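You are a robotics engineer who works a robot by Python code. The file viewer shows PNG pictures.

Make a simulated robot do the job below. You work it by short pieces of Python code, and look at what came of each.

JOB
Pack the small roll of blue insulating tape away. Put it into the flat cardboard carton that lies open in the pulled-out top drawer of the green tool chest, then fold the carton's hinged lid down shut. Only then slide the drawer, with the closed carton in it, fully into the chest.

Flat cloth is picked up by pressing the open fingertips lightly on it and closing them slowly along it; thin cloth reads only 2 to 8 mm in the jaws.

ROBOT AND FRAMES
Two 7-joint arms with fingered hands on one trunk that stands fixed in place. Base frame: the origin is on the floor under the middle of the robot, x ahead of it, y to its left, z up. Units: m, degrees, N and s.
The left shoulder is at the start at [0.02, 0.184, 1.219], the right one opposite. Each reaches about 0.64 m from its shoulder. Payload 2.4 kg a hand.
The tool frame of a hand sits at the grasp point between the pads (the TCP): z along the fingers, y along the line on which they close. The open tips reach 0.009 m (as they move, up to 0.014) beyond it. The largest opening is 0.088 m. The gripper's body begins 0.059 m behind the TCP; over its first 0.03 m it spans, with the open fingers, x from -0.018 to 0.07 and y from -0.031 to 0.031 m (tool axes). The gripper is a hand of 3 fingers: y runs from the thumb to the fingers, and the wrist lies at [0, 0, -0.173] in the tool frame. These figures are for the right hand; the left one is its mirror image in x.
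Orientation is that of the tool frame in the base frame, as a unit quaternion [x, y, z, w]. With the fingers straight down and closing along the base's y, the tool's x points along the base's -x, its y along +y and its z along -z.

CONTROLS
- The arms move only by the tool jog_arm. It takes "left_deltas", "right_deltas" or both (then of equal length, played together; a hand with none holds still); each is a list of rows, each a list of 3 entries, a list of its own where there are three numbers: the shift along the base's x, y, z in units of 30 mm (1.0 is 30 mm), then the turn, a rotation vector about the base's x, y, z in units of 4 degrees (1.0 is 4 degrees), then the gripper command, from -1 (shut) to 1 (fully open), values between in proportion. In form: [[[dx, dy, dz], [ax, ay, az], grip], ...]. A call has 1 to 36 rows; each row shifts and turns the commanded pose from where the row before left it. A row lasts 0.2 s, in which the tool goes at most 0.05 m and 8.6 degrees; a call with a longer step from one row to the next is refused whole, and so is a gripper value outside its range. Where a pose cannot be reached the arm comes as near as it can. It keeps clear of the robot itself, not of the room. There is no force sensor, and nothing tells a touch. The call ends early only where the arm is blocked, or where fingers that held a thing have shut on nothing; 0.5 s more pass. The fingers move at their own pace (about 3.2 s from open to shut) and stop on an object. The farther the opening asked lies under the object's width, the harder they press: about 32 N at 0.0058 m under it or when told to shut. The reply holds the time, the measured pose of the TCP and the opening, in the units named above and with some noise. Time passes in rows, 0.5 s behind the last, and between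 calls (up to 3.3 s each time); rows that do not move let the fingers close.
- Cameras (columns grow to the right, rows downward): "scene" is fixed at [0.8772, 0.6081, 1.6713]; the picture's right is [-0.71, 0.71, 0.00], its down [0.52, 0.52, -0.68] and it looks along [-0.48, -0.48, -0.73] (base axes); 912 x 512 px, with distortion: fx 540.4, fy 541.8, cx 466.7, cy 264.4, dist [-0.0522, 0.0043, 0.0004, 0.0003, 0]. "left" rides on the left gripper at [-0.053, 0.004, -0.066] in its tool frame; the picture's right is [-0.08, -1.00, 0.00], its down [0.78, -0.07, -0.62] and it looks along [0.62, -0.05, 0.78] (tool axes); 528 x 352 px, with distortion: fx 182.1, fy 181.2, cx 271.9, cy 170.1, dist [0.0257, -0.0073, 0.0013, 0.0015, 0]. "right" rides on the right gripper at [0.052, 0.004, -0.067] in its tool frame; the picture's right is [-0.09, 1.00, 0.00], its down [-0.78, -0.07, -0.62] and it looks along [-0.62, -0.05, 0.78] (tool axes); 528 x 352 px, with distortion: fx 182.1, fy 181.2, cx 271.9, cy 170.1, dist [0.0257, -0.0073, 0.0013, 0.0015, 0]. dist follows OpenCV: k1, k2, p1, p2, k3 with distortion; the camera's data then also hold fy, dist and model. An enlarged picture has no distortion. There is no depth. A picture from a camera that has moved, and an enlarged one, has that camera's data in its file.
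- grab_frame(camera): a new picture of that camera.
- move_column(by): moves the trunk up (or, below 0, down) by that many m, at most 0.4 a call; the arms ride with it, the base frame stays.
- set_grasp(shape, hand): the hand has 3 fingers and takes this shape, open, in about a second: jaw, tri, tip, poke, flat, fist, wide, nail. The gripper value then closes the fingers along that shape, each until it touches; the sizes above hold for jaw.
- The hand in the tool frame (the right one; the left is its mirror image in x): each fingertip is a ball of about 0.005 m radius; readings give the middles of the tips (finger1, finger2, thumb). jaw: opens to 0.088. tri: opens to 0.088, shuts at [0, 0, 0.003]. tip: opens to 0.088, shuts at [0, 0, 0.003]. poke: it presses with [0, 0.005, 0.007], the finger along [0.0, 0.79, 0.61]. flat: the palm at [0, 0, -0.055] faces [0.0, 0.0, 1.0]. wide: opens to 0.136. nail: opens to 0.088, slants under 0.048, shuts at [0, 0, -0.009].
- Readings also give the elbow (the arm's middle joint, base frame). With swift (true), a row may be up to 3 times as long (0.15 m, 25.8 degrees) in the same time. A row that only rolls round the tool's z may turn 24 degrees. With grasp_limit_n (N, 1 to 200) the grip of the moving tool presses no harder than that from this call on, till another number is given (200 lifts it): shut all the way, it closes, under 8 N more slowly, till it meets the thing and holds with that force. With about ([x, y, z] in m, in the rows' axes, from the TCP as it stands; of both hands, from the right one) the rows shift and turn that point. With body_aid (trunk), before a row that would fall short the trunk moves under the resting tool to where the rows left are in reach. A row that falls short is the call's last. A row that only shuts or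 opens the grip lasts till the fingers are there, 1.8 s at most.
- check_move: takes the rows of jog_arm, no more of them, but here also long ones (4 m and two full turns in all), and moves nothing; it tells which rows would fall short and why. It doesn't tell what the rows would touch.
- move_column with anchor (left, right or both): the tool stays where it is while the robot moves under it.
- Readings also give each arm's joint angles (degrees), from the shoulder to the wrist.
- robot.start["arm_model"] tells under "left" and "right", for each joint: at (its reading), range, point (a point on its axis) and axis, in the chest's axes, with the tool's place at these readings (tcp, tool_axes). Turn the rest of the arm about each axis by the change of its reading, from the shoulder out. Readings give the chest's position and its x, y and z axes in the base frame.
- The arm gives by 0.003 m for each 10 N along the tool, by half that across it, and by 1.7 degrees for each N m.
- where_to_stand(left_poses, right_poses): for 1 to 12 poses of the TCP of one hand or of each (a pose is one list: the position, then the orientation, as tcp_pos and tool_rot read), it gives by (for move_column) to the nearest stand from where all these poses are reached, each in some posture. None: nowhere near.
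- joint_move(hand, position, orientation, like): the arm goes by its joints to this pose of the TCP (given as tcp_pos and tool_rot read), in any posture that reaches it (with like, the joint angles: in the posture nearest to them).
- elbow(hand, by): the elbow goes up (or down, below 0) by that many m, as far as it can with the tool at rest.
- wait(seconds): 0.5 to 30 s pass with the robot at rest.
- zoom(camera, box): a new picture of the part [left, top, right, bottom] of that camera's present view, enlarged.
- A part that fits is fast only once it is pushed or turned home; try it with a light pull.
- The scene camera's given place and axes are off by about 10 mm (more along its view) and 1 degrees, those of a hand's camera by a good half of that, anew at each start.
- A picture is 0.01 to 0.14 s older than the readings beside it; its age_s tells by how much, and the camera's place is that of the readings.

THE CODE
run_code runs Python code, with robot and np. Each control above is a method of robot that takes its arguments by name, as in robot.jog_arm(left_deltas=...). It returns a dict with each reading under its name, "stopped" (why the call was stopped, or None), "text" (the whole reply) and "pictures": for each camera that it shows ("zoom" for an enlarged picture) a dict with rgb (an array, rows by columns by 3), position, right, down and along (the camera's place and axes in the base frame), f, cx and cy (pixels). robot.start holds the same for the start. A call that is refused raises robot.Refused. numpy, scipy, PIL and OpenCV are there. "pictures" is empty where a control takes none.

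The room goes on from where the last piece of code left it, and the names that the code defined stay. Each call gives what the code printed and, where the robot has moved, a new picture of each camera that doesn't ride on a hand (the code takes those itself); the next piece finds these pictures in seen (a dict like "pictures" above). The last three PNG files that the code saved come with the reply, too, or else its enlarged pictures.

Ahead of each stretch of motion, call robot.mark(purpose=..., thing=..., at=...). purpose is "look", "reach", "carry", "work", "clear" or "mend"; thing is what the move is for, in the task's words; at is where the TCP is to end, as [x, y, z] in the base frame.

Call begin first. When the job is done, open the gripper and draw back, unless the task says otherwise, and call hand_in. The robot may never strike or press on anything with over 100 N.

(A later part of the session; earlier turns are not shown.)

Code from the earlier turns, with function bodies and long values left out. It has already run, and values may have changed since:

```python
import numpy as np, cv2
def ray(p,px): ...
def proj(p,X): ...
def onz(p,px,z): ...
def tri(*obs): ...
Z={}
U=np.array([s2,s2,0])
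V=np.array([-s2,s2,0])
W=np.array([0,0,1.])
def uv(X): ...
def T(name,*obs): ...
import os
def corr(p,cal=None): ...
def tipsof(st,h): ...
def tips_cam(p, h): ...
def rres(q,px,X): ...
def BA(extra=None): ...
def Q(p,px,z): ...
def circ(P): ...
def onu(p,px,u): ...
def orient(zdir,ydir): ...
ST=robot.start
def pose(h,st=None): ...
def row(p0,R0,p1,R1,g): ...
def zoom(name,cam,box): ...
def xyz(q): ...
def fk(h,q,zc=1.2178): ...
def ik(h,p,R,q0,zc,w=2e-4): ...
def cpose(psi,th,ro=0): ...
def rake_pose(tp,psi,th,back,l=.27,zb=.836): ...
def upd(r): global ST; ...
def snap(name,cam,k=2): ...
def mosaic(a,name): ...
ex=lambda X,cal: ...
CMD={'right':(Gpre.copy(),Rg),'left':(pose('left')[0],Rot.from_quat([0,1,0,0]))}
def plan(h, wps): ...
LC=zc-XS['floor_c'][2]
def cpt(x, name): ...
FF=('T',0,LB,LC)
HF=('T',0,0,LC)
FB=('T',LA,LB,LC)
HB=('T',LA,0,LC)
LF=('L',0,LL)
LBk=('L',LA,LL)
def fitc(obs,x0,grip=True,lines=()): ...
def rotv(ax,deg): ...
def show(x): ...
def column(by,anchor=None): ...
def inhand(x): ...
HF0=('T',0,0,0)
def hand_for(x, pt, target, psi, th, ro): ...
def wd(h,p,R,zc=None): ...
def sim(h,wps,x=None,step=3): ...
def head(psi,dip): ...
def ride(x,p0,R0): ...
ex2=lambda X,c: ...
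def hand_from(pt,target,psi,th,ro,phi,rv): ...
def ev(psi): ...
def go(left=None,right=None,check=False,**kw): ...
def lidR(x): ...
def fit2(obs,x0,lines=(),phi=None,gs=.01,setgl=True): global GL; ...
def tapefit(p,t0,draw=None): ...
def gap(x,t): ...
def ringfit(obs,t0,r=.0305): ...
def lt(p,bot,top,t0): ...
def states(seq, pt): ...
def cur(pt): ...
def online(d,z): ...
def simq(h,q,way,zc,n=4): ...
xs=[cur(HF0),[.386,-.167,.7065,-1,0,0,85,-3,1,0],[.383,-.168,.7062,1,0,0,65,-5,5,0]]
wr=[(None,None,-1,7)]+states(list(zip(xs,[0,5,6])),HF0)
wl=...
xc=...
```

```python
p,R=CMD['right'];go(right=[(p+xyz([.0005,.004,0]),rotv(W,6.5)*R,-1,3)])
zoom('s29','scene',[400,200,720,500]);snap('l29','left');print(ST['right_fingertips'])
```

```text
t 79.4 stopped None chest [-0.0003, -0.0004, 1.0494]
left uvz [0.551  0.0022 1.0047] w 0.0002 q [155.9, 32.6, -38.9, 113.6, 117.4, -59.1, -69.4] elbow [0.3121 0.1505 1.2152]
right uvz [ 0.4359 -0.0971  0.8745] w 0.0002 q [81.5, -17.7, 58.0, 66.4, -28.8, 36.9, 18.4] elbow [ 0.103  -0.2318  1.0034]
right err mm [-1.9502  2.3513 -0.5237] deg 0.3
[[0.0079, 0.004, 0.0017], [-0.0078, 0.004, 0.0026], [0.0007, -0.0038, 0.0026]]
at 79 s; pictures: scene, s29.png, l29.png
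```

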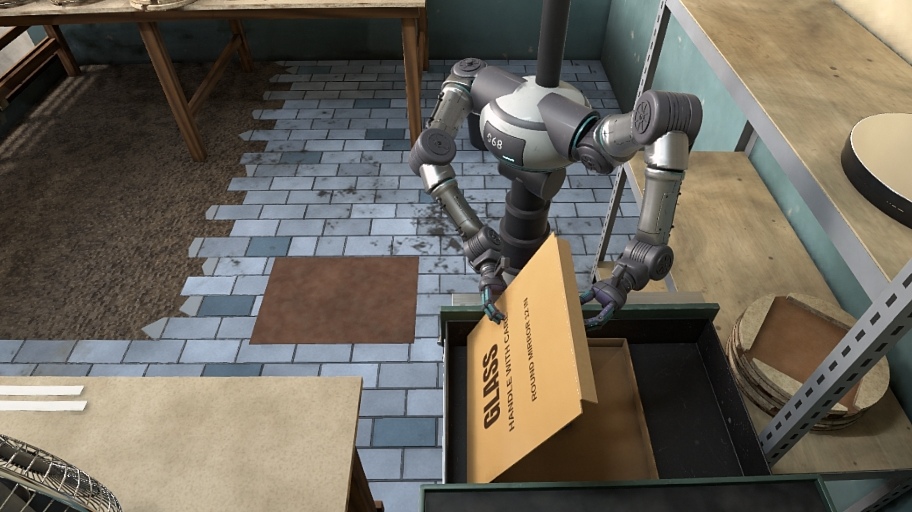

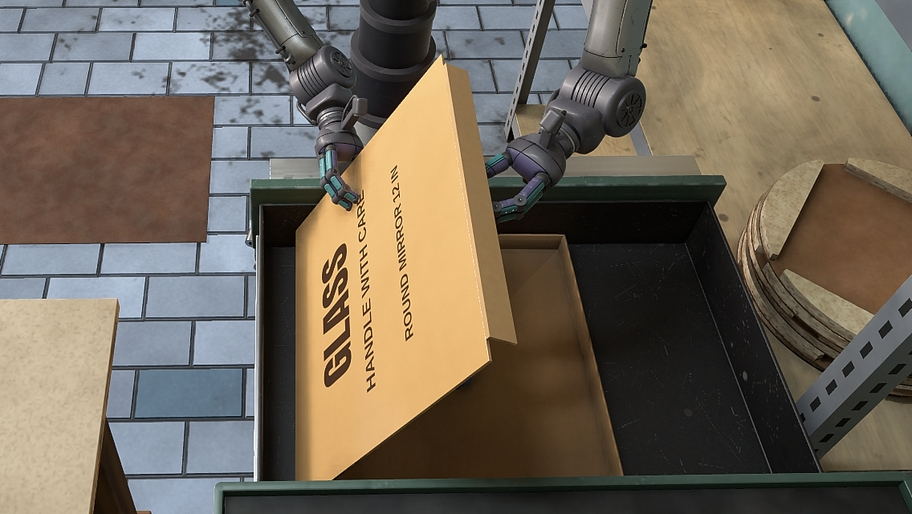

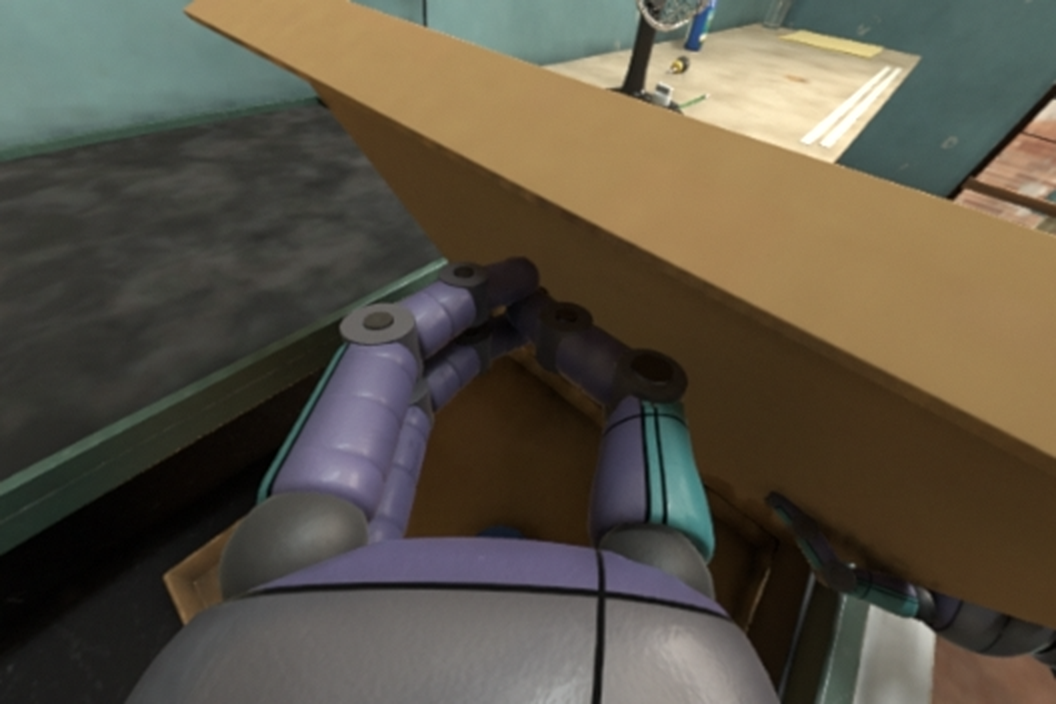

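```python
print('far free corner',Q(Z['l29'],(163/2,577/2),.738),'front',Q(Z['s29'],(566,235),.738),Q(Z['s29'],(297,231),.740))
p,R=CMD['right'];zt=R.apply([0,0,1])
wr=[(None,None,-.15,1),(p-zt*.085+W*.003,R,-.15,4),(xyz([.26,-.25,.92]),rotv(W,-25)*rotv(U,20)*R,1,6)]
robot.mark(purpose='clear',thing='carton\'s hinged lid (right hand lets go)',at=list(map(float,wr[-1][0])))
go(right=wr[:1],left=[(xyz([.55,.014,1.003]),None,-1,1)],check=True);sim('right',wr)
go(right=[(None,None,-.15,5)]+wr[1:],left=[(xyz([.55,.014,1.003]),None,-1,2)])
zoom('s30','scene',[400,200,720,500]);snap('l30','left')
```

```text
far free corner [0.7179 0.1723 0.738 ] front [0.3878 0.1766 0.738 ] [ 0.3791 -0.1589  0.74  ]
every row is in reach
left fingertips at the last pose, as now bent (base frame): [[0.382, 0.399, 1.011], [0.379, 0.398, 0.995], [0.378, 0.396, 1.004]]
right fingertips at the last pose, as now bent (base frame): [[0.38, 0.243, 0.884], [0.384, 0.237, 0.87], [0.376, 0.245, 0.873]]
2 [ 0.396 -0.107  0.881] 0.373 [ 86.  -9.  57.  86. -26.  46.  15.] 0.0 elbow [ 0.091 -0.265  1.021]
5 [ 0.339 -0.137  0.893] 0.316 [ 89.   3.  56. 107. -26.  59.  13.] 0.0 elbow [ 0.061 -0.307  1.032]
8 [ 0.292 -0.205  0.909] 0.272 [ 89.  18.  56. 121. -27.  70.  17.] 0.0 elbow [ 0.013 -0.347  1.032]
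10 [ 0.26 -0.25  0.92] 0.249 [ 90.  28.  56. 128. -27.  74.  21.] 0.0 elbow [-0.025 -0.367  1.033]
t 82.9 stopped None chest [-0.0003, -0.0003, 1.0494]
left uvz [0.5503 0.0146 1.0042] w 0.0002 q [155.6, 32.2, -41.8, 113.4, 115.7, -61.7, -67.6] elbow [0.3148 0.1485 1.2191]
right uvz [ 0.2588 -0.249   0.9204] w 0.0877 q [89.9, 28.0, 55.9, 128.4, -27.4, 74.4, 21.1] elbow [-0.023  -0.3662  1.0373]
left err mm [0.2705 0.5664 1.2   ] deg 0.3
right err mm [-1.1989  0.957   0.4   ] deg 0.3
at 83 s; pictures: scene, s30.png, l30.png
```

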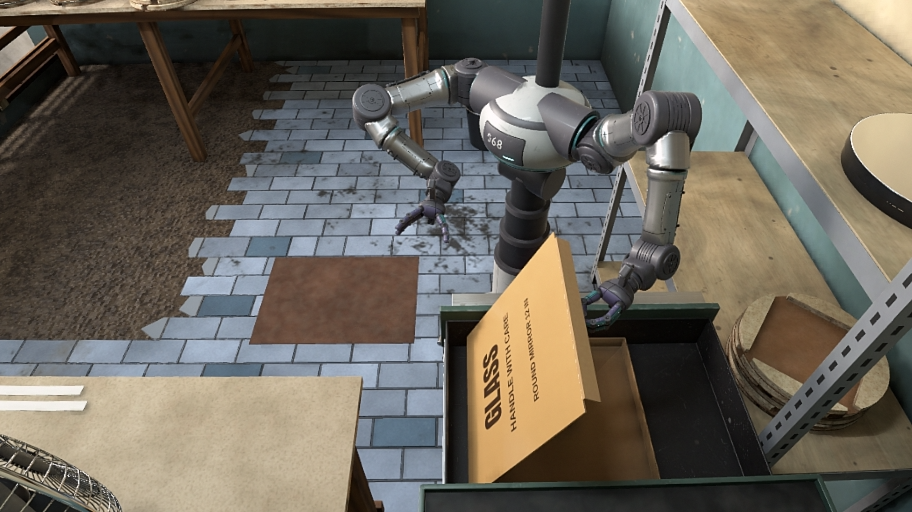

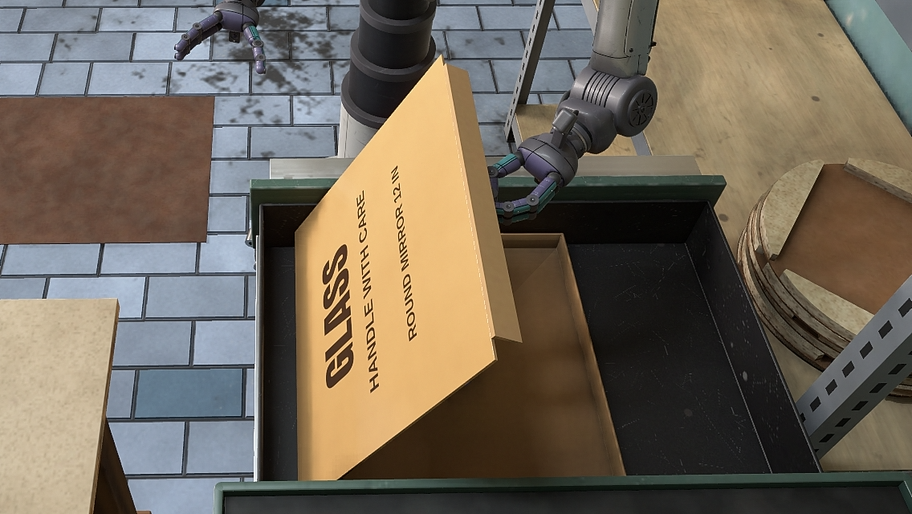

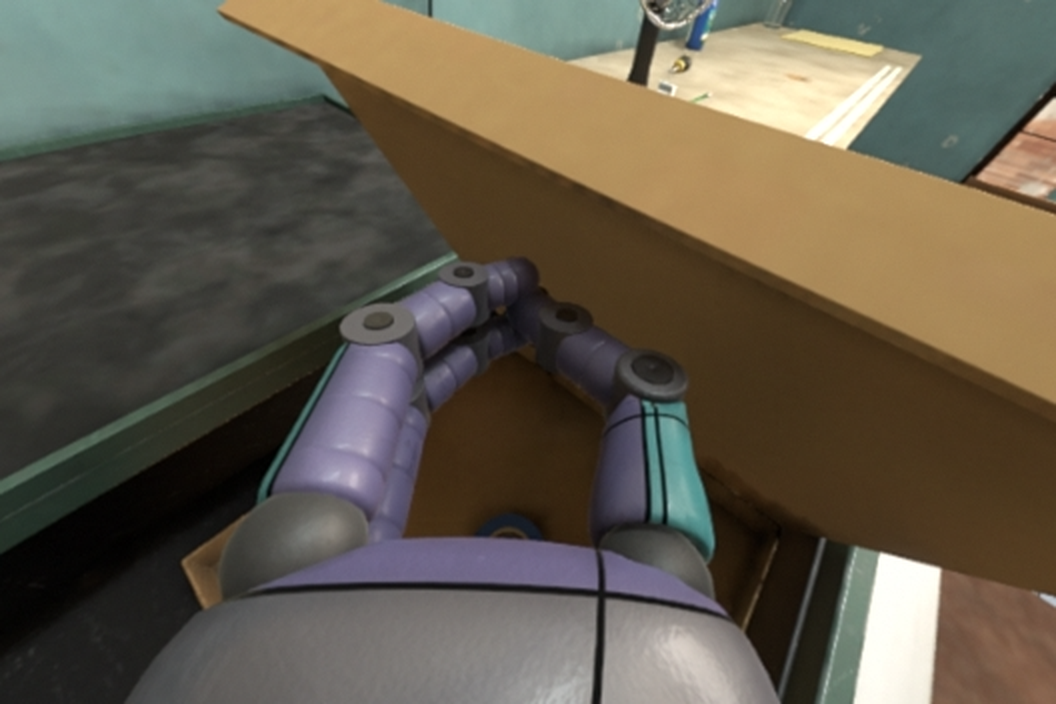

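```python
xc=fit2([(Z['s30'],(564,234),FF),(Z['s30'],(296,232),HF),(Z['s30'],(496,359),LBk),(Z['s30'],(442,55),LF),(Z['l30'],(181/2,561/2),FB)],xc,lines=[(Z['s30'],(626,475),FB,FF),(Z['s30'],(299,479),HB,HF),(Z['s30'],(339,479),HB,LBk),(Z['l30'],(455/2,254/2),HB,LBk)],gs=None);show(xc)
vh=uv(cpt(xc,('T',.17,0,LC)))[1]
def arc(phi,n,r=.305): 
    a=np.radians(phi);return xyz([.555,vh+r*np.cos(a)-n*np.sin(a),.738+r*np.sin(a)+n*np.cos(a)])
wl=[(xyz([.55,.048,1.02]),head(-45,16),-1,2),(xyz([.55,.035,1.075]),head(-37,30),-1,3),(xyz([.555,-.055,1.08]),head(-28,48),-1,3),(arc(69,.022),head(-25,52),-1,2)]
wl+=[(arc(ph,.015+.007*ph/69),head(-25,55),-1,1) for ph in np.linspace(69,4,14)[1:]]+[(arc(0,.014),head(-25,55),-1,3)]
sim('left',wl,step=2);go(left=wl,check=True)
```

```text
fit [ 0.381  -0.1574  0.7047 -0.5231  0.1857  0.294  64.9277] max res mm 3.0 grip on lid (h,n,depth) [ 0.1272  0.1607 -0.122 ] was ('L', 0.0555, 0.1505)
hinge front [ 0.381  -0.1574  0.7047]
hinge far [ 0.7152 -0.1604  0.7037]
free front [0.384  0.1728 0.7064]
free far [0.7183 0.1698 0.7054]
lid front [ 0.3834 -0.0154  1.0451]
lid far [ 0.7176 -0.0185  1.044 ]
1 [0.55  0.048 1.02 ] 0.292 [161.  26. -50. 115. 111. -57. -59.] 0.0 elbow [0.291 0.145 1.238]
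3 [0.55  0.039 1.057] 0.297 [163.  13. -50. 113. 104. -44. -37.] 0.0 elbow [0.254 0.11  1.264]
5 [0.552 0.005 1.077] 0.32 [157.  -1. -50. 106.  88. -40.  -3.] 0.0 elbow [0.233 0.048 1.263]
7 [ 0.555 -0.055  1.08 ] 0.366 [144. -12. -53.  89.  69. -47.  39.] 0.0 elbow [ 0.232 -0.015  1.232]
9 [ 0.555 -0.07   1.031] 0.363 [137. -14. -51.  90.  70. -43.  43.] 0.0 elbow [ 0.241 -0.034  1.212]
11 [ 0.555 -0.02   1.01 ] 0.349 [139.  -8. -52.  95.  71. -43.  32.] 0.0 elbow [ 0.256 -0.012  1.221]
13 [0.555 0.026 0.981] 0.332 [142.   0. -50. 102.  76. -38.  17.] 0.0 elbow [0.275 0.017 1.226]
15 [0.555 0.066 0.945] 0.322 [141.   9. -51. 105.  85. -35.  -1.] 0.0 elbow [0.299 0.043 1.219]
17 [0.555 0.099 0.902] 0.321 [138.  18. -50. 105.  95. -34. -18.] 0.0 elbow [0.326 0.069 1.201]
19 [0.555 0.124 0.853] 0.328 [130.  27. -48. 103. 106. -36. -31.] 0.0 elbow [0.352 0.086 1.169]
21 [0.555 0.14  0.801] 0.344 [120.  34. -43.  97. 114. -39. -40.] 0.0 elbow [0.372 0.099 1.128]
23 [0.555 0.145 0.767] 0.357 [112.  38. -38.  92. 119. -39. -44.] 0.0 elbow [0.381 0.105 1.098]
25 [0.555 0.146 0.752] 0.363 [108.  39. -35.  90. 120. -40. -45.] 0.0 elbow [0.383 0.107 1.084]
every row is in reach
left fingertips at the last pose, as now bent (base frame): [[0.296, 0.499, 0.755], [0.283, 0.494, 0.747], [0.29, 0.493, 0.752]]
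at 83 s; pictures: scene
```

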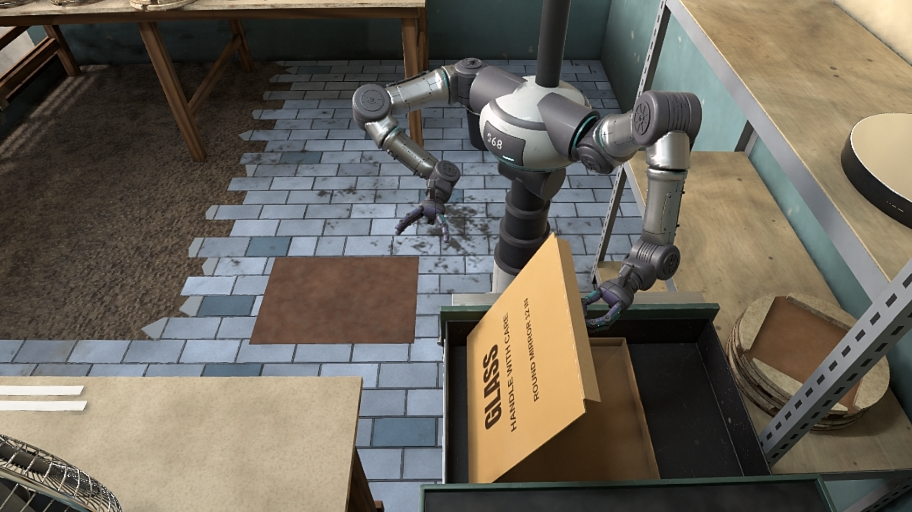

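```python
robot.mark(purpose='work',thing='carton\'s hinged lid (fold it shut)',at=list(map(float,wl[-1][0])))
go(left=wl[:-1])
zoom('s31','scene',[420,280,760,500]);snap('l31','left')
```

```text
t 88.1 stopped None chest [-0.0004, -0.0004, 1.049]
left uvz [0.5543 0.1439 0.7739] w 0.0002 q [118.1, 41.2, -36.0, 93.8, 116.6, -34.3, -48.4] elbow [0.3775 0.1229 1.1129]
right uvz [ 0.2584 -0.2488  0.9207] w 0.0877 q [90.1, 28.0, 55.9, 128.6, -27.3, 74.4, 21.0] elbow [-0.0263 -0.3697  1.0387]
left err mm [-0.699  -0.1875 -0.744 ] deg 0.3
at 88 s; pictures: scene, s31.png, l31.png
```

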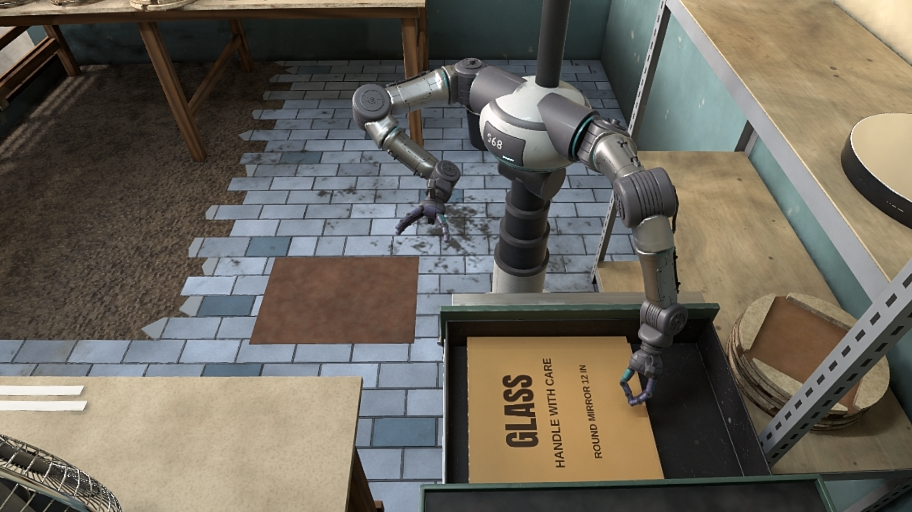

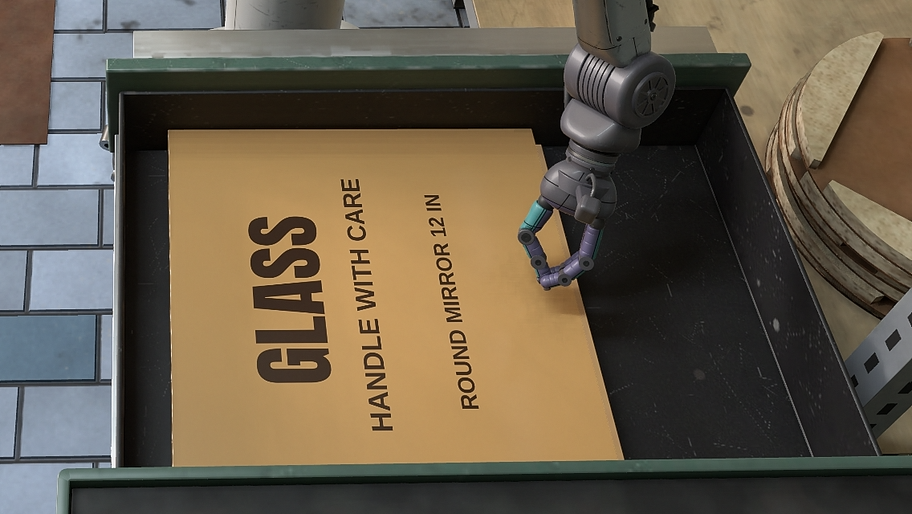

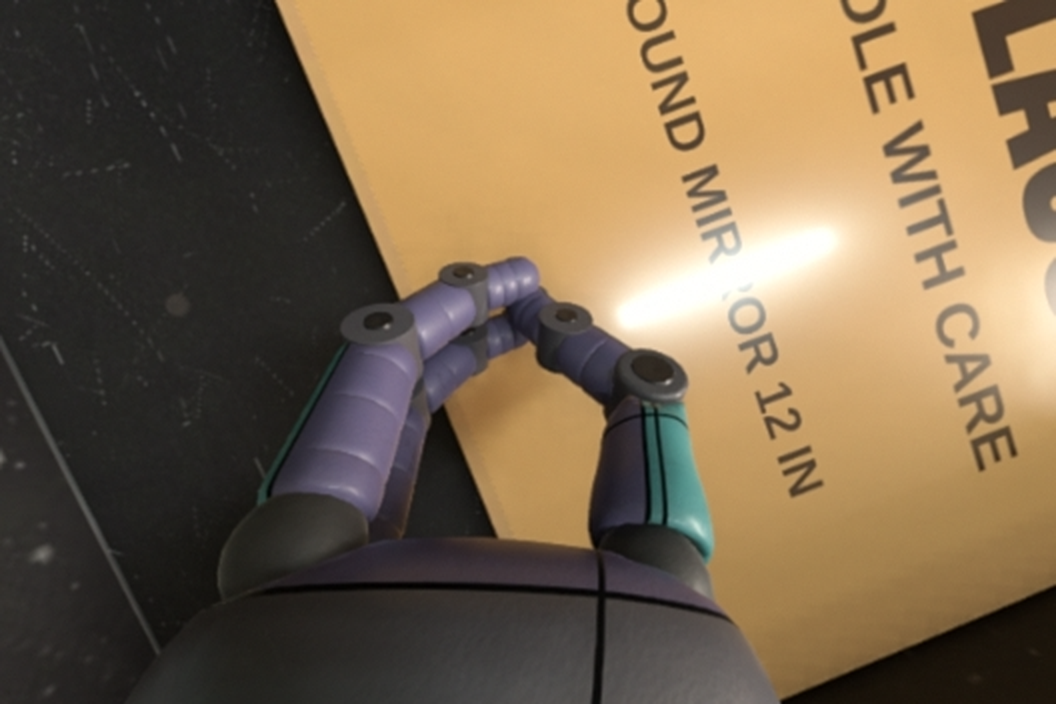

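```python
print('lid corner',onu(Z['s31'],(531,128),.384),'hinge',onu(Z['s31'],(168,129),.381))
print('N',uv(tri((corr(Z['s31']),(432,199)),(corr(Z['l31']),(804/2,484/2)))[0]),'E',uv(tri((corr(Z['s31']),(350,184)),(corr(Z['l31']),(994/2,452/2)))[0]))
zoom('a','scene',[590,320,670,365]);os.remove('a.png')
go(left=[(arc(0,.013),None,-1,3)])
zoom('b','scene',[590,320,670,365]);os.remove('b.png');mosaic([Z['a'],Z['b']],'m.png');snap('l32','left');print(ST['left_fingertips'],[uv(x) for x in tipsof(ST,'left')])
```

```text
lid corner [0.384  0.1737 0.7424] hinge [ 0.381  -0.1606  0.7423]
N [0.4553 0.0711 0.7386] E [0.4397 0.0004 0.7396]
t 89.2 stopped None chest [-0.0005, -0.0007, 1.0492]
left uvz [0.5539 0.147  0.7547] w 0.0002 q [112.3, 43.5, -32.0, 89.8, 118.5, -34.7, -50.0] elbow [0.3828 0.1257 1.091 ]
right uvz [ 0.2582 -0.2489  0.9207] w 0.0877 q [90.0, 28.0, 55.9, 128.6, -27.3, 74.4, 21.0] elbow [-0.0263 -0.3697  1.0387]
left err mm [-1.1233  1.1062  3.7   ] deg 0.5
[[-0.0083, 0.0, 0.0029], [0.0075, -0.0009, 0.002], [-0.0001, -0.0048, 0.0011]] [array([0.5615, 0.1434, 0.7571]), array([0.549 , 0.1483, 0.7487]), array([0.5525, 0.1424, 0.7538])]
at 89 s; pictures: scene, m.png, l32.png
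```

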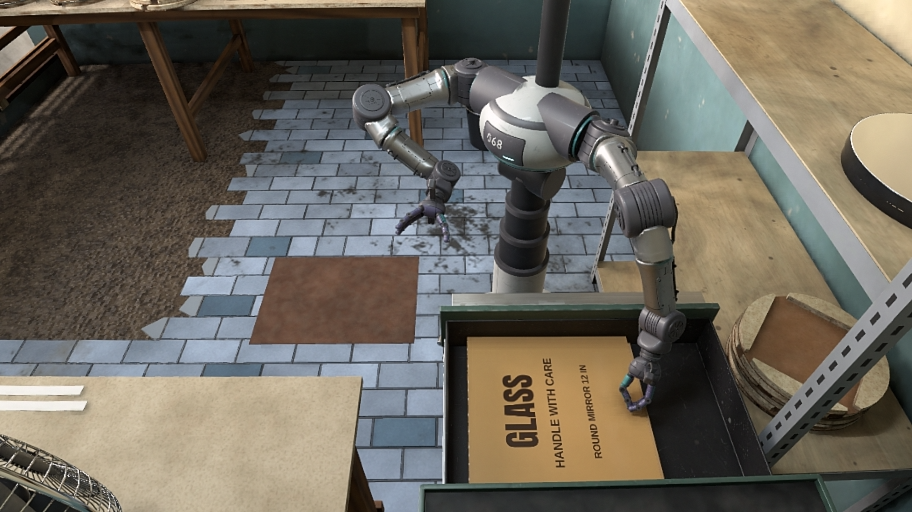

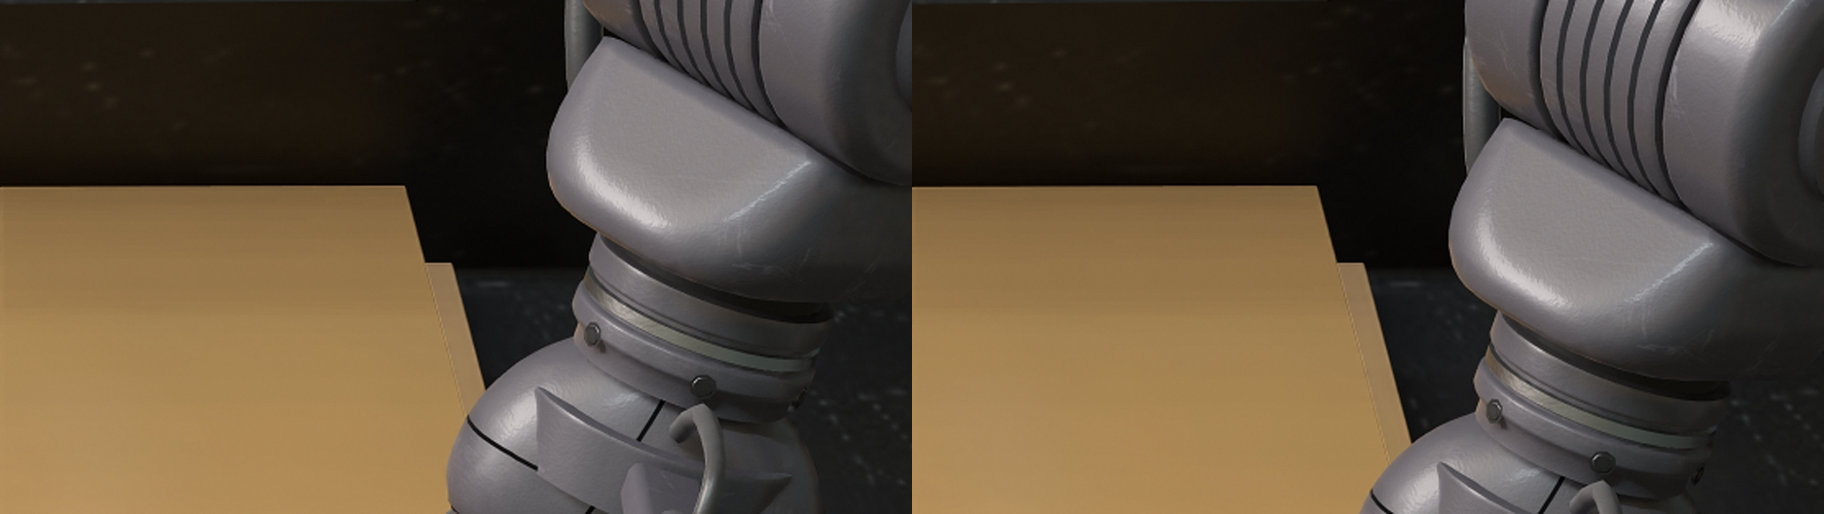

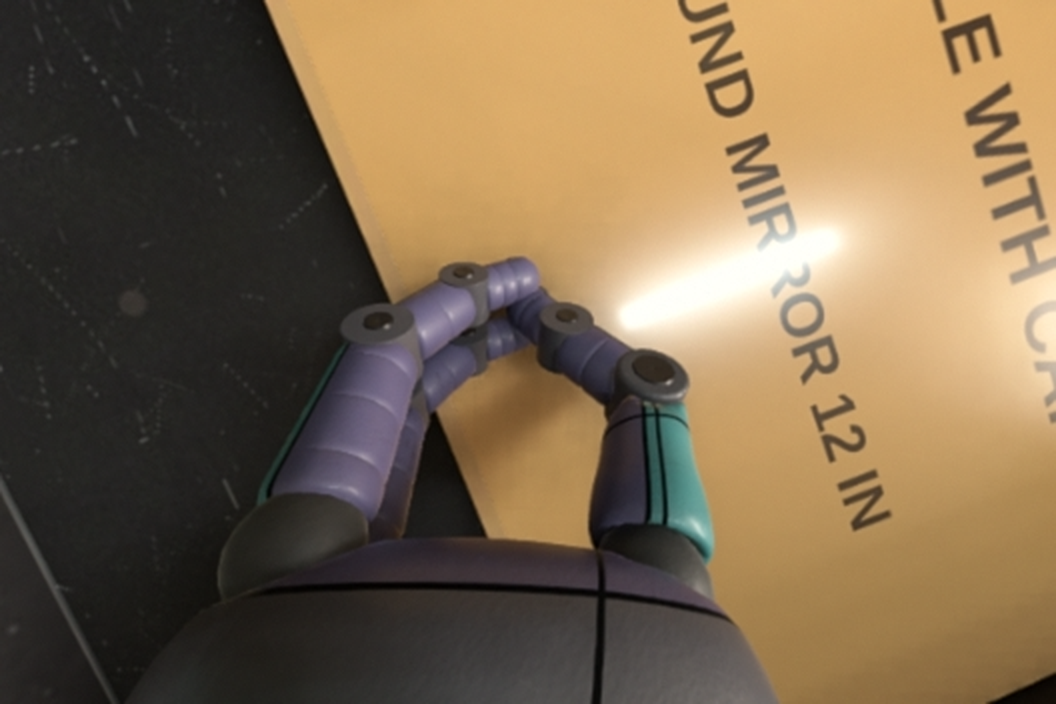

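```python
def onv(p,px,v_):
    o,v=ray(corr(p),px);return uv(o+v*(v_-o@V)/(v@V))
print('lip bottom',onu(Z['r2b'],(245,305),.3273),'top',onu(Z['r2b'],(213,250),.3273))
print('top handle',onv(Z['r_drawer'],(368,57),-.1915),onv(Z['r_drawer'],(388,59),-.1915))
for px in [(324,212),(282,192),(249,176)]: print('lower handle',onv(Z['r_drawer'],px,-.1915))
for v_,p0_,d0 in [(-.05,-60,45),(-.07,-55,40)]:
    wl=[(xyz([.53,.13,.82]),head(-30,52),-1,3),(xyz([.42,.03,.865]),head(-48,48),-1,5),(xyz([.31,v_+.01,.86]),head(p0_,d0),-1,5),(xyz([.298,v_,.811]),head(p0_,d0),-1,3),(xyz([.50,v_,.811]),head(-40,38),-1,10),(xyz([.695,v_,.810]),head(-25,28),-1,10)]
    sim('left',wl,step=2);go(left=wl,check=True)
```

```text
lip bottom [ 0.3273 -0.1912  0.792 ] top [ 0.3273 -0.1924  0.8175]
top handle [ 0.3263 -0.1915  0.7954] [ 0.3279 -0.1915  0.8169]
lower handle [ 0.699  -0.1915  0.5379]
lower handle [ 0.7027 -0.1915  0.4078]
lower handle [ 0.7048 -0.1915  0.2763]
1 [0.538 0.135 0.797] 0.33 [124.  38. -41. 102. 118. -39. -54.] 0.0 elbow [0.371 0.117 1.133]
3 [0.508 0.11  0.829] 0.291 [130.  30. -46. 115. 120. -46. -59.] 0.0 elbow [0.356 0.096 1.164]
5 [0.464 0.07  0.847] 0.246 [134.  22. -45. 129. 124. -52. -69.] 0.0 elbow [0.339 0.073 1.186]
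7 [0.42  0.03  0.865] 0.205 [138.  14. -41. 141. 128. -56. -76.] 0.0 elbow [0.317 0.051 1.205]
9 [0.376 0.002 0.863] 0.172 [137.  14. -34. 144. 129. -57. -82.] 0.018 elbow [0.318 0.046 1.202]
11 [ 0.332 -0.026  0.861] 0.144 [135.  15. -25. 144. 132. -55. -87.] 0.042 elbow [0.323 0.043 1.194]
13 [ 0.306 -0.043  0.844] 0.14 [ 127.   21.  -13.  144.  143.  -58. -102.] 0.048 elbow [0.346 0.044 1.161]
15 [ 0.298 -0.05   0.811] 0.16 [ 105.   60.   18.  144.  164.  -57. -155.] 0.032 elbow [0.38  0.167 1.059]
17 [ 0.338 -0.05   0.811] 0.182 [ 119.   50.    5.  144.  164.  -59. -140.] 0.01 elbow [0.379 0.138 1.102]
19 [ 0.379 -0.05   0.811] 0.207 [ 124.   46.   -0.  140.  164.  -57. -132.] 0.0 elbow [0.374 0.13  1.121]
21 [ 0.419 -0.05   0.811] 0.235 [ 126.   46.   -2.  132.  164.  -51. -127.] 0.0 elbow [0.373 0.132 1.125]
23 [ 0.46  -0.05   0.811] 0.264 [ 125.   45.   -1.  124.  164.  -46. -122.] 0.0 elbow [0.373 0.129 1.125]
25 [ 0.5   -0.05   0.811] 0.294 [ 123.   44.   -1.  114.  164.  -42. -117.] 0.0 elbow [0.374 0.122 1.122]
27 [ 0.539 -0.05   0.811] 0.324 [ 120.   45.    2.  104.  164.  -37. -114.] 0.0 elbow [0.378 0.12  1.111]
29 [ 0.578 -0.05   0.811] 0.355 [ 115.   45.    6.   93.  163.  -33. -111.] 0.0 elbow [0.381 0.115 1.097]
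31 [ 0.617 -0.05   0.81 ] 0.387 [ 108.   44.   10.   80.  162.  -28. -107.] 0.0 elbow [0.384 0.107 1.079]
33 [ 0.656 -0.05   0.81 ] 0.419 [  99.   42.   16.   63.  160.  -21. -102.] 0.0 elbow [0.385 0.097 1.053]
35 [ 0.695 -0.05   0.81 ] 0.452 [ 84.  40.  32.  38. 150.  -9. -95.] 0.0 elbow [0.38  0.084 1.007]
left hand would fall short: row 9, 10, 11, 12, 13, 33, 34, 35, 36 (row 9: joint 4 at its end (1 is at the shoulder); short by 0.007 m and 0.0 degrees; another posture of the arm reaches the last pose; with body_aid the robot looks for a place from which the rows are in reach)
left fingertips at the last pose, as now bent (base frame): [[0.532, 0.459, 0.816], [0.525, 0.455, 0.803], [0.528, 0.453, 0.81]]
1 [0.538 0.135 0.797] 0.33 [124.  38. -41. 102. 118. -39. -54.] 0.0 elbow [0.371 0.117 1.133]
3 [0.508 0.11  0.829] 0.291 [130.  30. -46. 115. 120. -46. -59.] 0.0 elbow [0.356 0.096 1.164]
5 [0.464 0.07  0.847] 0.246 [134.  22. -45. 129. 124. -52. -69.] 0.0 elbow [0.339 0.073 1.186]
7 [0.42  0.03  0.865] 0.205 [138.  14. -41. 141. 128. -56. -76.] 0.0 elbow [0.317 0.051 1.205]
9 [ 0.376 -0.006  0.863] 0.169 [136.  14. -31. 144. 134. -59. -83.] 0.021 elbow [0.32  0.043 1.198]
11 [ 0.332 -0.042  0.861] 0.143 [132.  19. -16. 144. 145. -59. -95.] 0.046 elbow [0.334 0.045 1.181]
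13 [ 0.306 -0.063  0.844] 0.145 [ 115.   43.   11.  144.  164.  -65. -134.] 0.046 elbow [0.38  0.106 1.102]
15 [ 0.298 -0.07   0.811] 0.167 [  94.   49.   28.  144.  164.  -76. -148.] 0.025 elbow [0.385 0.121 1.036]
17 [ 0.338 -0.07   0.811] 0.188 [ 114.   22.    0.  144.  164.  -77. -111.] 0.006 elbow [0.359 0.028 1.117]
19 [ 0.379 -0.07   0.811] 0.212 [117.   6. -10. 139. 164. -73. -89.] 0.001 elbow [ 0.324 -0.021  1.134]
21 [ 0.419 -0.07   0.811] 0.239 [118.   9. -13. 131. 162. -65. -86.] 0.0 elbow [ 0.33  -0.01   1.139]
23 [ 0.46  -0.07   0.811] 0.269 [118.  11. -15. 122. 160. -58. -82.] 0.0 elbow [0.337 0.    1.138]
25 [ 0.5   -0.07   0.811] 0.3 [117.  14. -16. 112. 158. -50. -78.] 0.0 elbow [0.343 0.008 1.133]
27 [ 0.539 -0.07   0.811] 0.33 [115.  16. -16. 102. 158. -45. -75.] 0.0 elbow [0.351 0.014 1.121]
29 [ 0.578 -0.07   0.811] 0.36 [111.  19. -16.  91. 158. -40. -73.] 0.0 elbow [0.359 0.02  1.106]
31 [ 0.617 -0.07   0.81 ] 0.392 [106.  21. -14.  77. 157. -34. -69.] 0.0 elbow [0.366 0.026 1.085]
33 [ 0.656 -0.07   0.81 ] 0.424 [ 98.  24. -11.  60. 155. -26. -65.] 0.0 elbow [0.371 0.034 1.055]
35 [ 0.695 -0.07   0.81 ] 0.457 [ 84.  28.   2.  31. 137. -11. -51.] 0.0 elbow [0.371 0.049 1.001]
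left hand would fall short: row 9, 10, 11, 12, 13, 32, 33, 34, 35, 36 (row 9: joint 4 at its end (1 is at the shoulder); short by 0.009 m and 1.0 degrees; another posture of the arm reaches the last pose; with body_aid the robot looks for a place from which the rows are in reach)
left fingertips at the last pose, as now bent (base frame): [[0.547, 0.445, 0.816], [0.539, 0.441, 0.803], [0.543, 0.439, 0.81]]
at 89 s; pictures: scene
```

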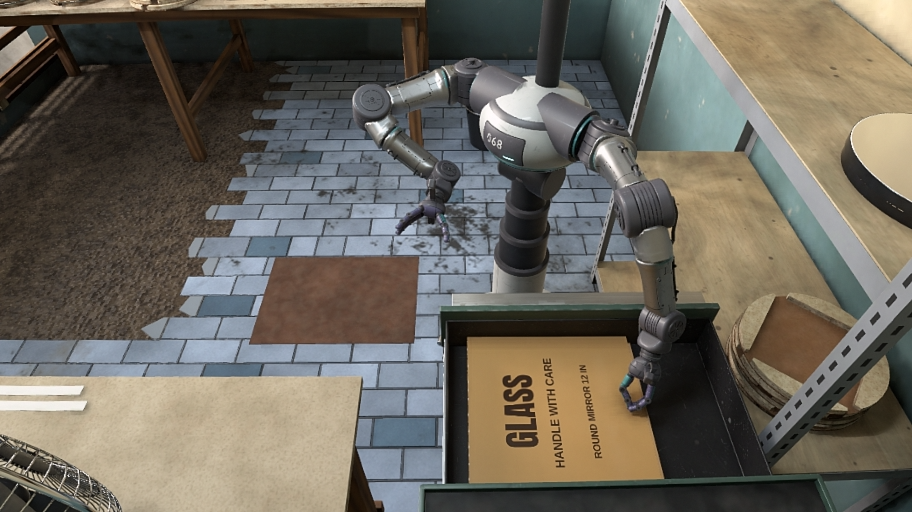

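```python
v_=.03
wa=[(xyz([.54,.13,.81]),head(-35,48),-1,3),(xyz([.43,.07,.856]),head(-68,28),-1,6),(xyz([.30,v_,.852]),head(-90,18),-1,6),(xyz([.284,v_,.835]),head(-89,20),-1,1),(xyz([.284,v_,.797]),head(-83,27),-1,3)]
wp=[(xyz([.31,v_,.797]),head(-82,27),-1,3),(xyz([.46,v_,.803]),head(-60,32),-1,8),(xyz([.65,v_,.806]),head(-30,32),-1,10),(xyz([.675,v_,.806]),head(-26,32),-1,3)]
sim('left',wa+wp+[(xyz([.697,v_,.806]),head(-24,32),-1,3)],step=2)
print(robot.check_move(left_deltas=plan('left',[(*w[:3],2) for w in wa+wp+[(xyz([.697,v_,.806]),head(-24,32),-1,3)]])[0])['text'])
```

```text
1 [0.545 0.135 0.79 ] 0.34 [121.  41. -40.  99. 117. -43. -55.] 0.0 elbow [0.375 0.124 1.12 ]
3 [0.522 0.12  0.818] 0.316 [128.  40. -45. 107. 113. -53. -64.] 0.0 elbow [0.367 0.13  1.141]
5 [0.485 0.1   0.833] 0.295 [132.  41. -48. 114. 107. -64. -74.] 0.0 elbow [0.363 0.141 1.148]
7 [0.448 0.08  0.848] 0.278 [134.  42. -50. 119.  99. -73. -83.] 0.0 elbow [0.361 0.149 1.15 ]
9 [0.408 0.063 0.855] 0.262 [134.  44. -50. 124.  92. -78. -92.] 0.0 elbow [0.361 0.155 1.147]
11 [0.365 0.05  0.854] 0.246 [ 132.   47.  -49.  129.   86.  -79. -102.] 0.0 elbow [0.364 0.162 1.137]
13 [0.322 0.037 0.853] 0.232 [ 129.   50.  -45.  133.   80.  -78. -111.] 0.0 elbow [0.368 0.169 1.124]
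15 [0.284 0.03  0.835] 0.22 [ 123.   56.  -39.  136.   80.  -73. -122.] 0.0 elbow [0.37  0.186 1.098]
17 [0.284 0.03  0.81 ] 0.221 [ 120.   61.  -34.  136.   87.  -67. -126.] 0.0 elbow [0.369 0.199 1.081]
19 [0.293 0.03  0.797] 0.226 [ 119.   63.  -31.  135.   91.  -64. -126.] 0.0 elbow [0.368 0.203 1.076]
21 [0.31  0.03  0.797] 0.235 [ 120.   61.  -31.  132.   91.  -64. -122.] 0.0 elbow [0.369 0.197 1.082]
23 [0.347 0.03  0.799] 0.246 [ 124.   58.  -32.  129.   96.  -64. -114.] 0.0 elbow [0.369 0.19  1.095]
25 [0.385 0.03  0.8  ] 0.258 [ 127.   56.  -32.  125.  101.  -62. -108.] 0.0 elbow [0.369 0.184 1.105]
27 [0.422 0.03  0.802] 0.273 [ 129.   55.  -30.  121.  106.  -58. -101.] 0.0 elbow [0.369 0.18  1.112]
29 [0.46  0.03  0.803] 0.29 [129.  53. -28. 116. 110. -54. -96.] 0.0 elbow [0.369 0.173 1.116]
31 [0.498 0.03  0.804] 0.31 [128.  54. -24. 109. 115. -50. -91.] 0.0 elbow [0.371 0.171 1.113]
33 [0.536 0.03  0.804] 0.331 [125.  53. -19. 102. 120. -45. -87.] 0.0 elbow [0.373 0.166 1.107]
35 [0.574 0.03  0.805] 0.355 [120.  52. -13.  93. 124. -40. -83.] 0.0 elbow [0.377 0.156 1.099]
37 [0.612 0.03  0.805] 0.38 [114.  50.  -8.  83. 128. -35. -78.] 0.0 elbow [0.381 0.143 1.087]
39 [0.65  0.03  0.806] 0.407 [107.  48.  -2.  70. 130. -28. -71.] 0.0 elbow [0.384 0.128 1.07 ]
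41 [0.667 0.03  0.806] 0.42 [102.  47.   0.  63. 130. -24. -67.] 0.0 elbow [0.385 0.122 1.059]
43 [0.682 0.03  0.806] 0.433 [ 98.  46.   4.  55. 126. -20. -60.] 0.0 elbow [0.386 0.117 1.046]
45 [0.697 0.03  0.806] 0.445 [ 92.  45.   8.  45. 114. -16. -47.] 0.0 elbow [0.385 0.112 1.029]
every row is in reach
left fingertips at the last pose, as now bent (base frame): [[0.477, 0.517, 0.812], [0.469, 0.513, 0.799], [0.473, 0.511, 0.806]]
at 89 s; pictures: scene
```

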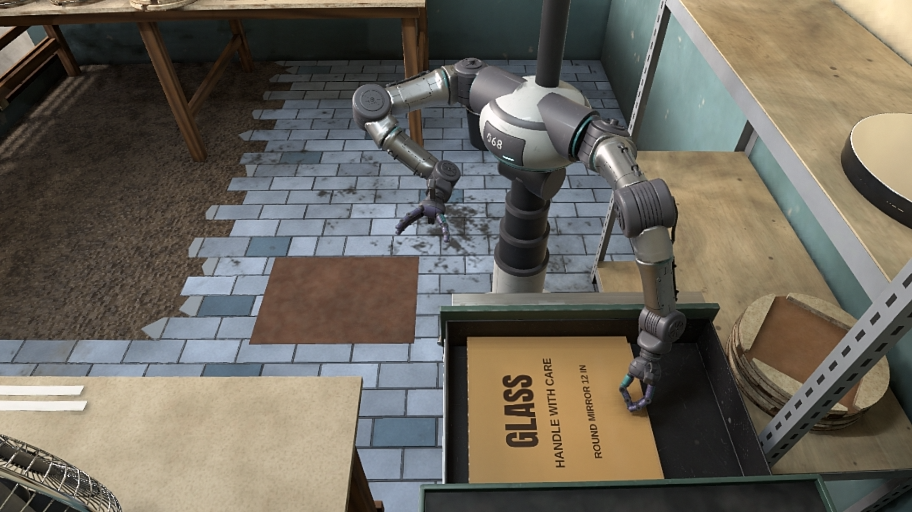

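```python
robot.mark(purpose='reach',thing='top drawer (its handle)',at=list(map(float,wa[-1][0])))
go(left=wa,grasp_limit_n=200)
zoom('s33','scene',[420,230,760,500]);snap('l33','left')
```

```text
t 93.4 stopped None chest [0.0008, -0.0002, 1.0503]
left uvz [0.2854 0.031  0.7972] w 0.0002 q [117.6, 63.8, -30.7, 135.8, 90.6, -64.0, -128.7] elbow [0.3665 0.2068 1.0757]
right uvz [ 0.2587 -0.2486  0.9206] w 0.0877 q [90.1, 28.0, 55.9, 128.6, -27.2, 74.4, 21.0] elbow [-0.0247 -0.3651  1.0359]
left err mm [1.3883 0.9713 0.2   ] deg 0.3
at 93 s; pictures: scene, s33.png, l33.png
```

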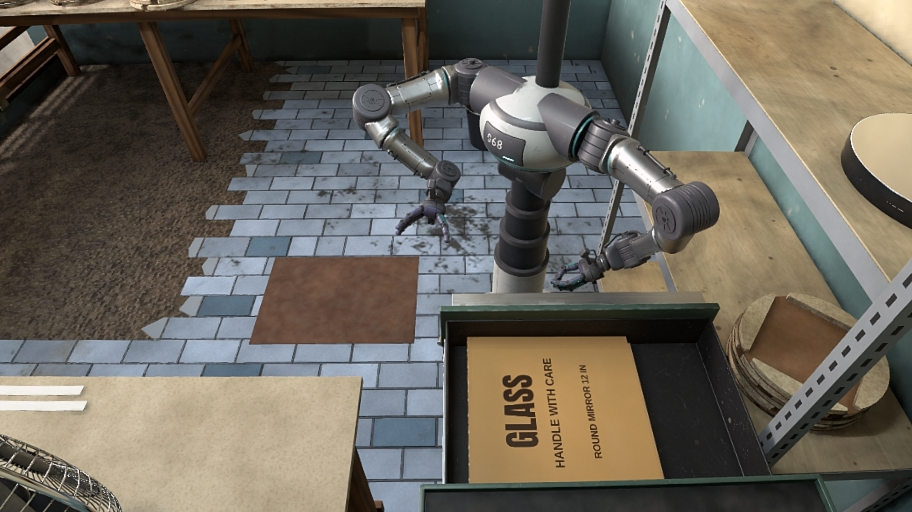

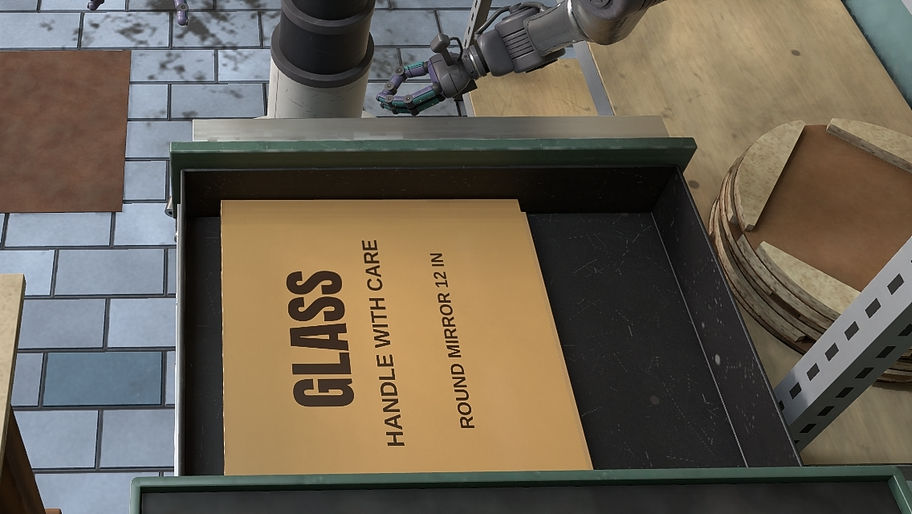

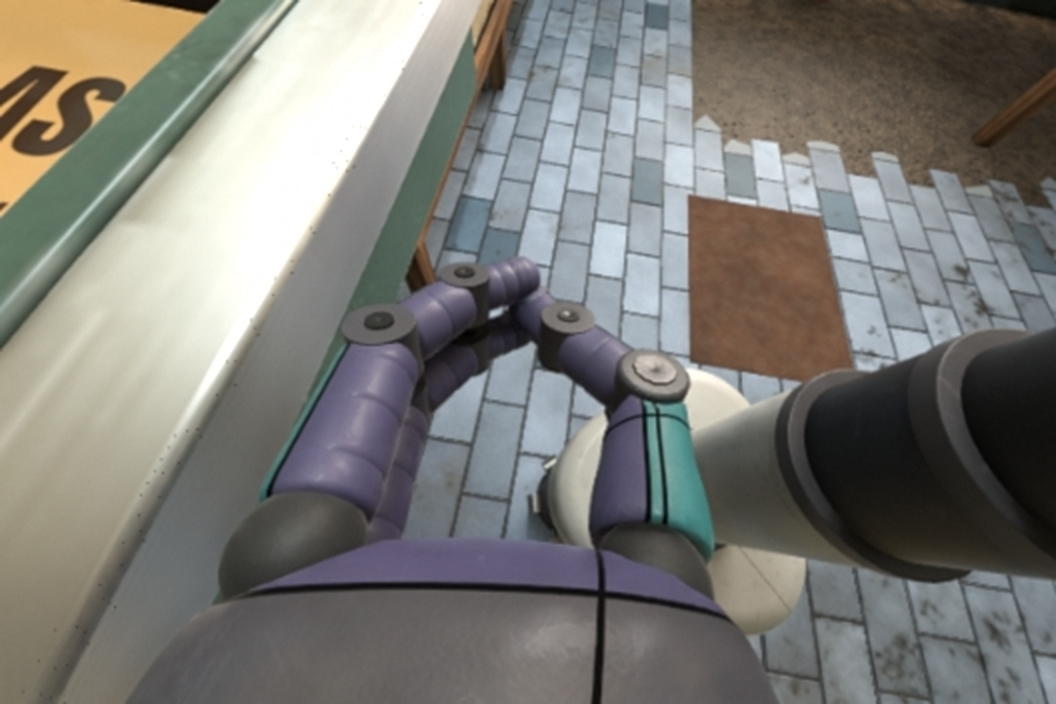

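```python
robot.mark(purpose='work',thing='top drawer (slide it fully into the chest)',at=list(map(float,xyz([.693,v_,.806]))))
go(left=[(xyz([.306,v_,.797]),head(-82,27),-1,3)])
lag=.306-uv(pose('left')[0])[0];print('lag',lag,ST['left_fingertips'])
if lag<.005 and not ST['stopped']: go(left=wp[1:])
print(ST['left_fingertips'])
zoom('s34','scene',[400,330,850,512]);snap('l34','left');snap('r34','right')
```

```text
t 94.3 stopped None chest [0.0005, -0.0003, 1.0503]
left uvz [0.3042 0.0315 0.7981] w 0.0002 q [119.9, 61.6, -31.4, 133.1, 91.2, -64.4, -123.4] elbow [0.3664 0.2    1.0812]
right uvz [ 0.258  -0.2495  0.9206] w 0.0877 q [90.1, 28.0, 55.9, 128.6, -27.2, 74.4, 21.0] elbow [-0.0247 -0.3651  1.0359]
left err mm [-1.8027  1.537   1.1   ] deg 0.3
lag 0.0018026627335472334 [[-0.0078, -0.0021, 0.0018], [0.0075, -0.0009, 0.002], [-0.0001, -0.0048, 0.0011]]
t 98.9 stopped None chest [0.0009, -0.0004, 1.0505]
left uvz [0.6738 0.0309 0.8065] w 0.0021 q [100.4, 45.9, 1.1, 59.2, 129.3, -22.4, -63.5] elbow [0.3849 0.1164 1.0553]
right uvz [ 0.2582 -0.2498  0.9205] w 0.0877 q [90.0, 28.0, 55.9, 128.6, -27.3, 74.4, 21.0] elbow [-0.0247 -0.3651  1.0359]
left err mm [-1.1979  0.9006  0.5   ] deg 0.1
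[[-0.0077, -0.0028, 0.0], [0.0086, -0.0019, 0.002], [-0.0004, -0.0061, -0.0005]]
at 99 s; pictures: scene, s34.png, l34.png, r34.png
```

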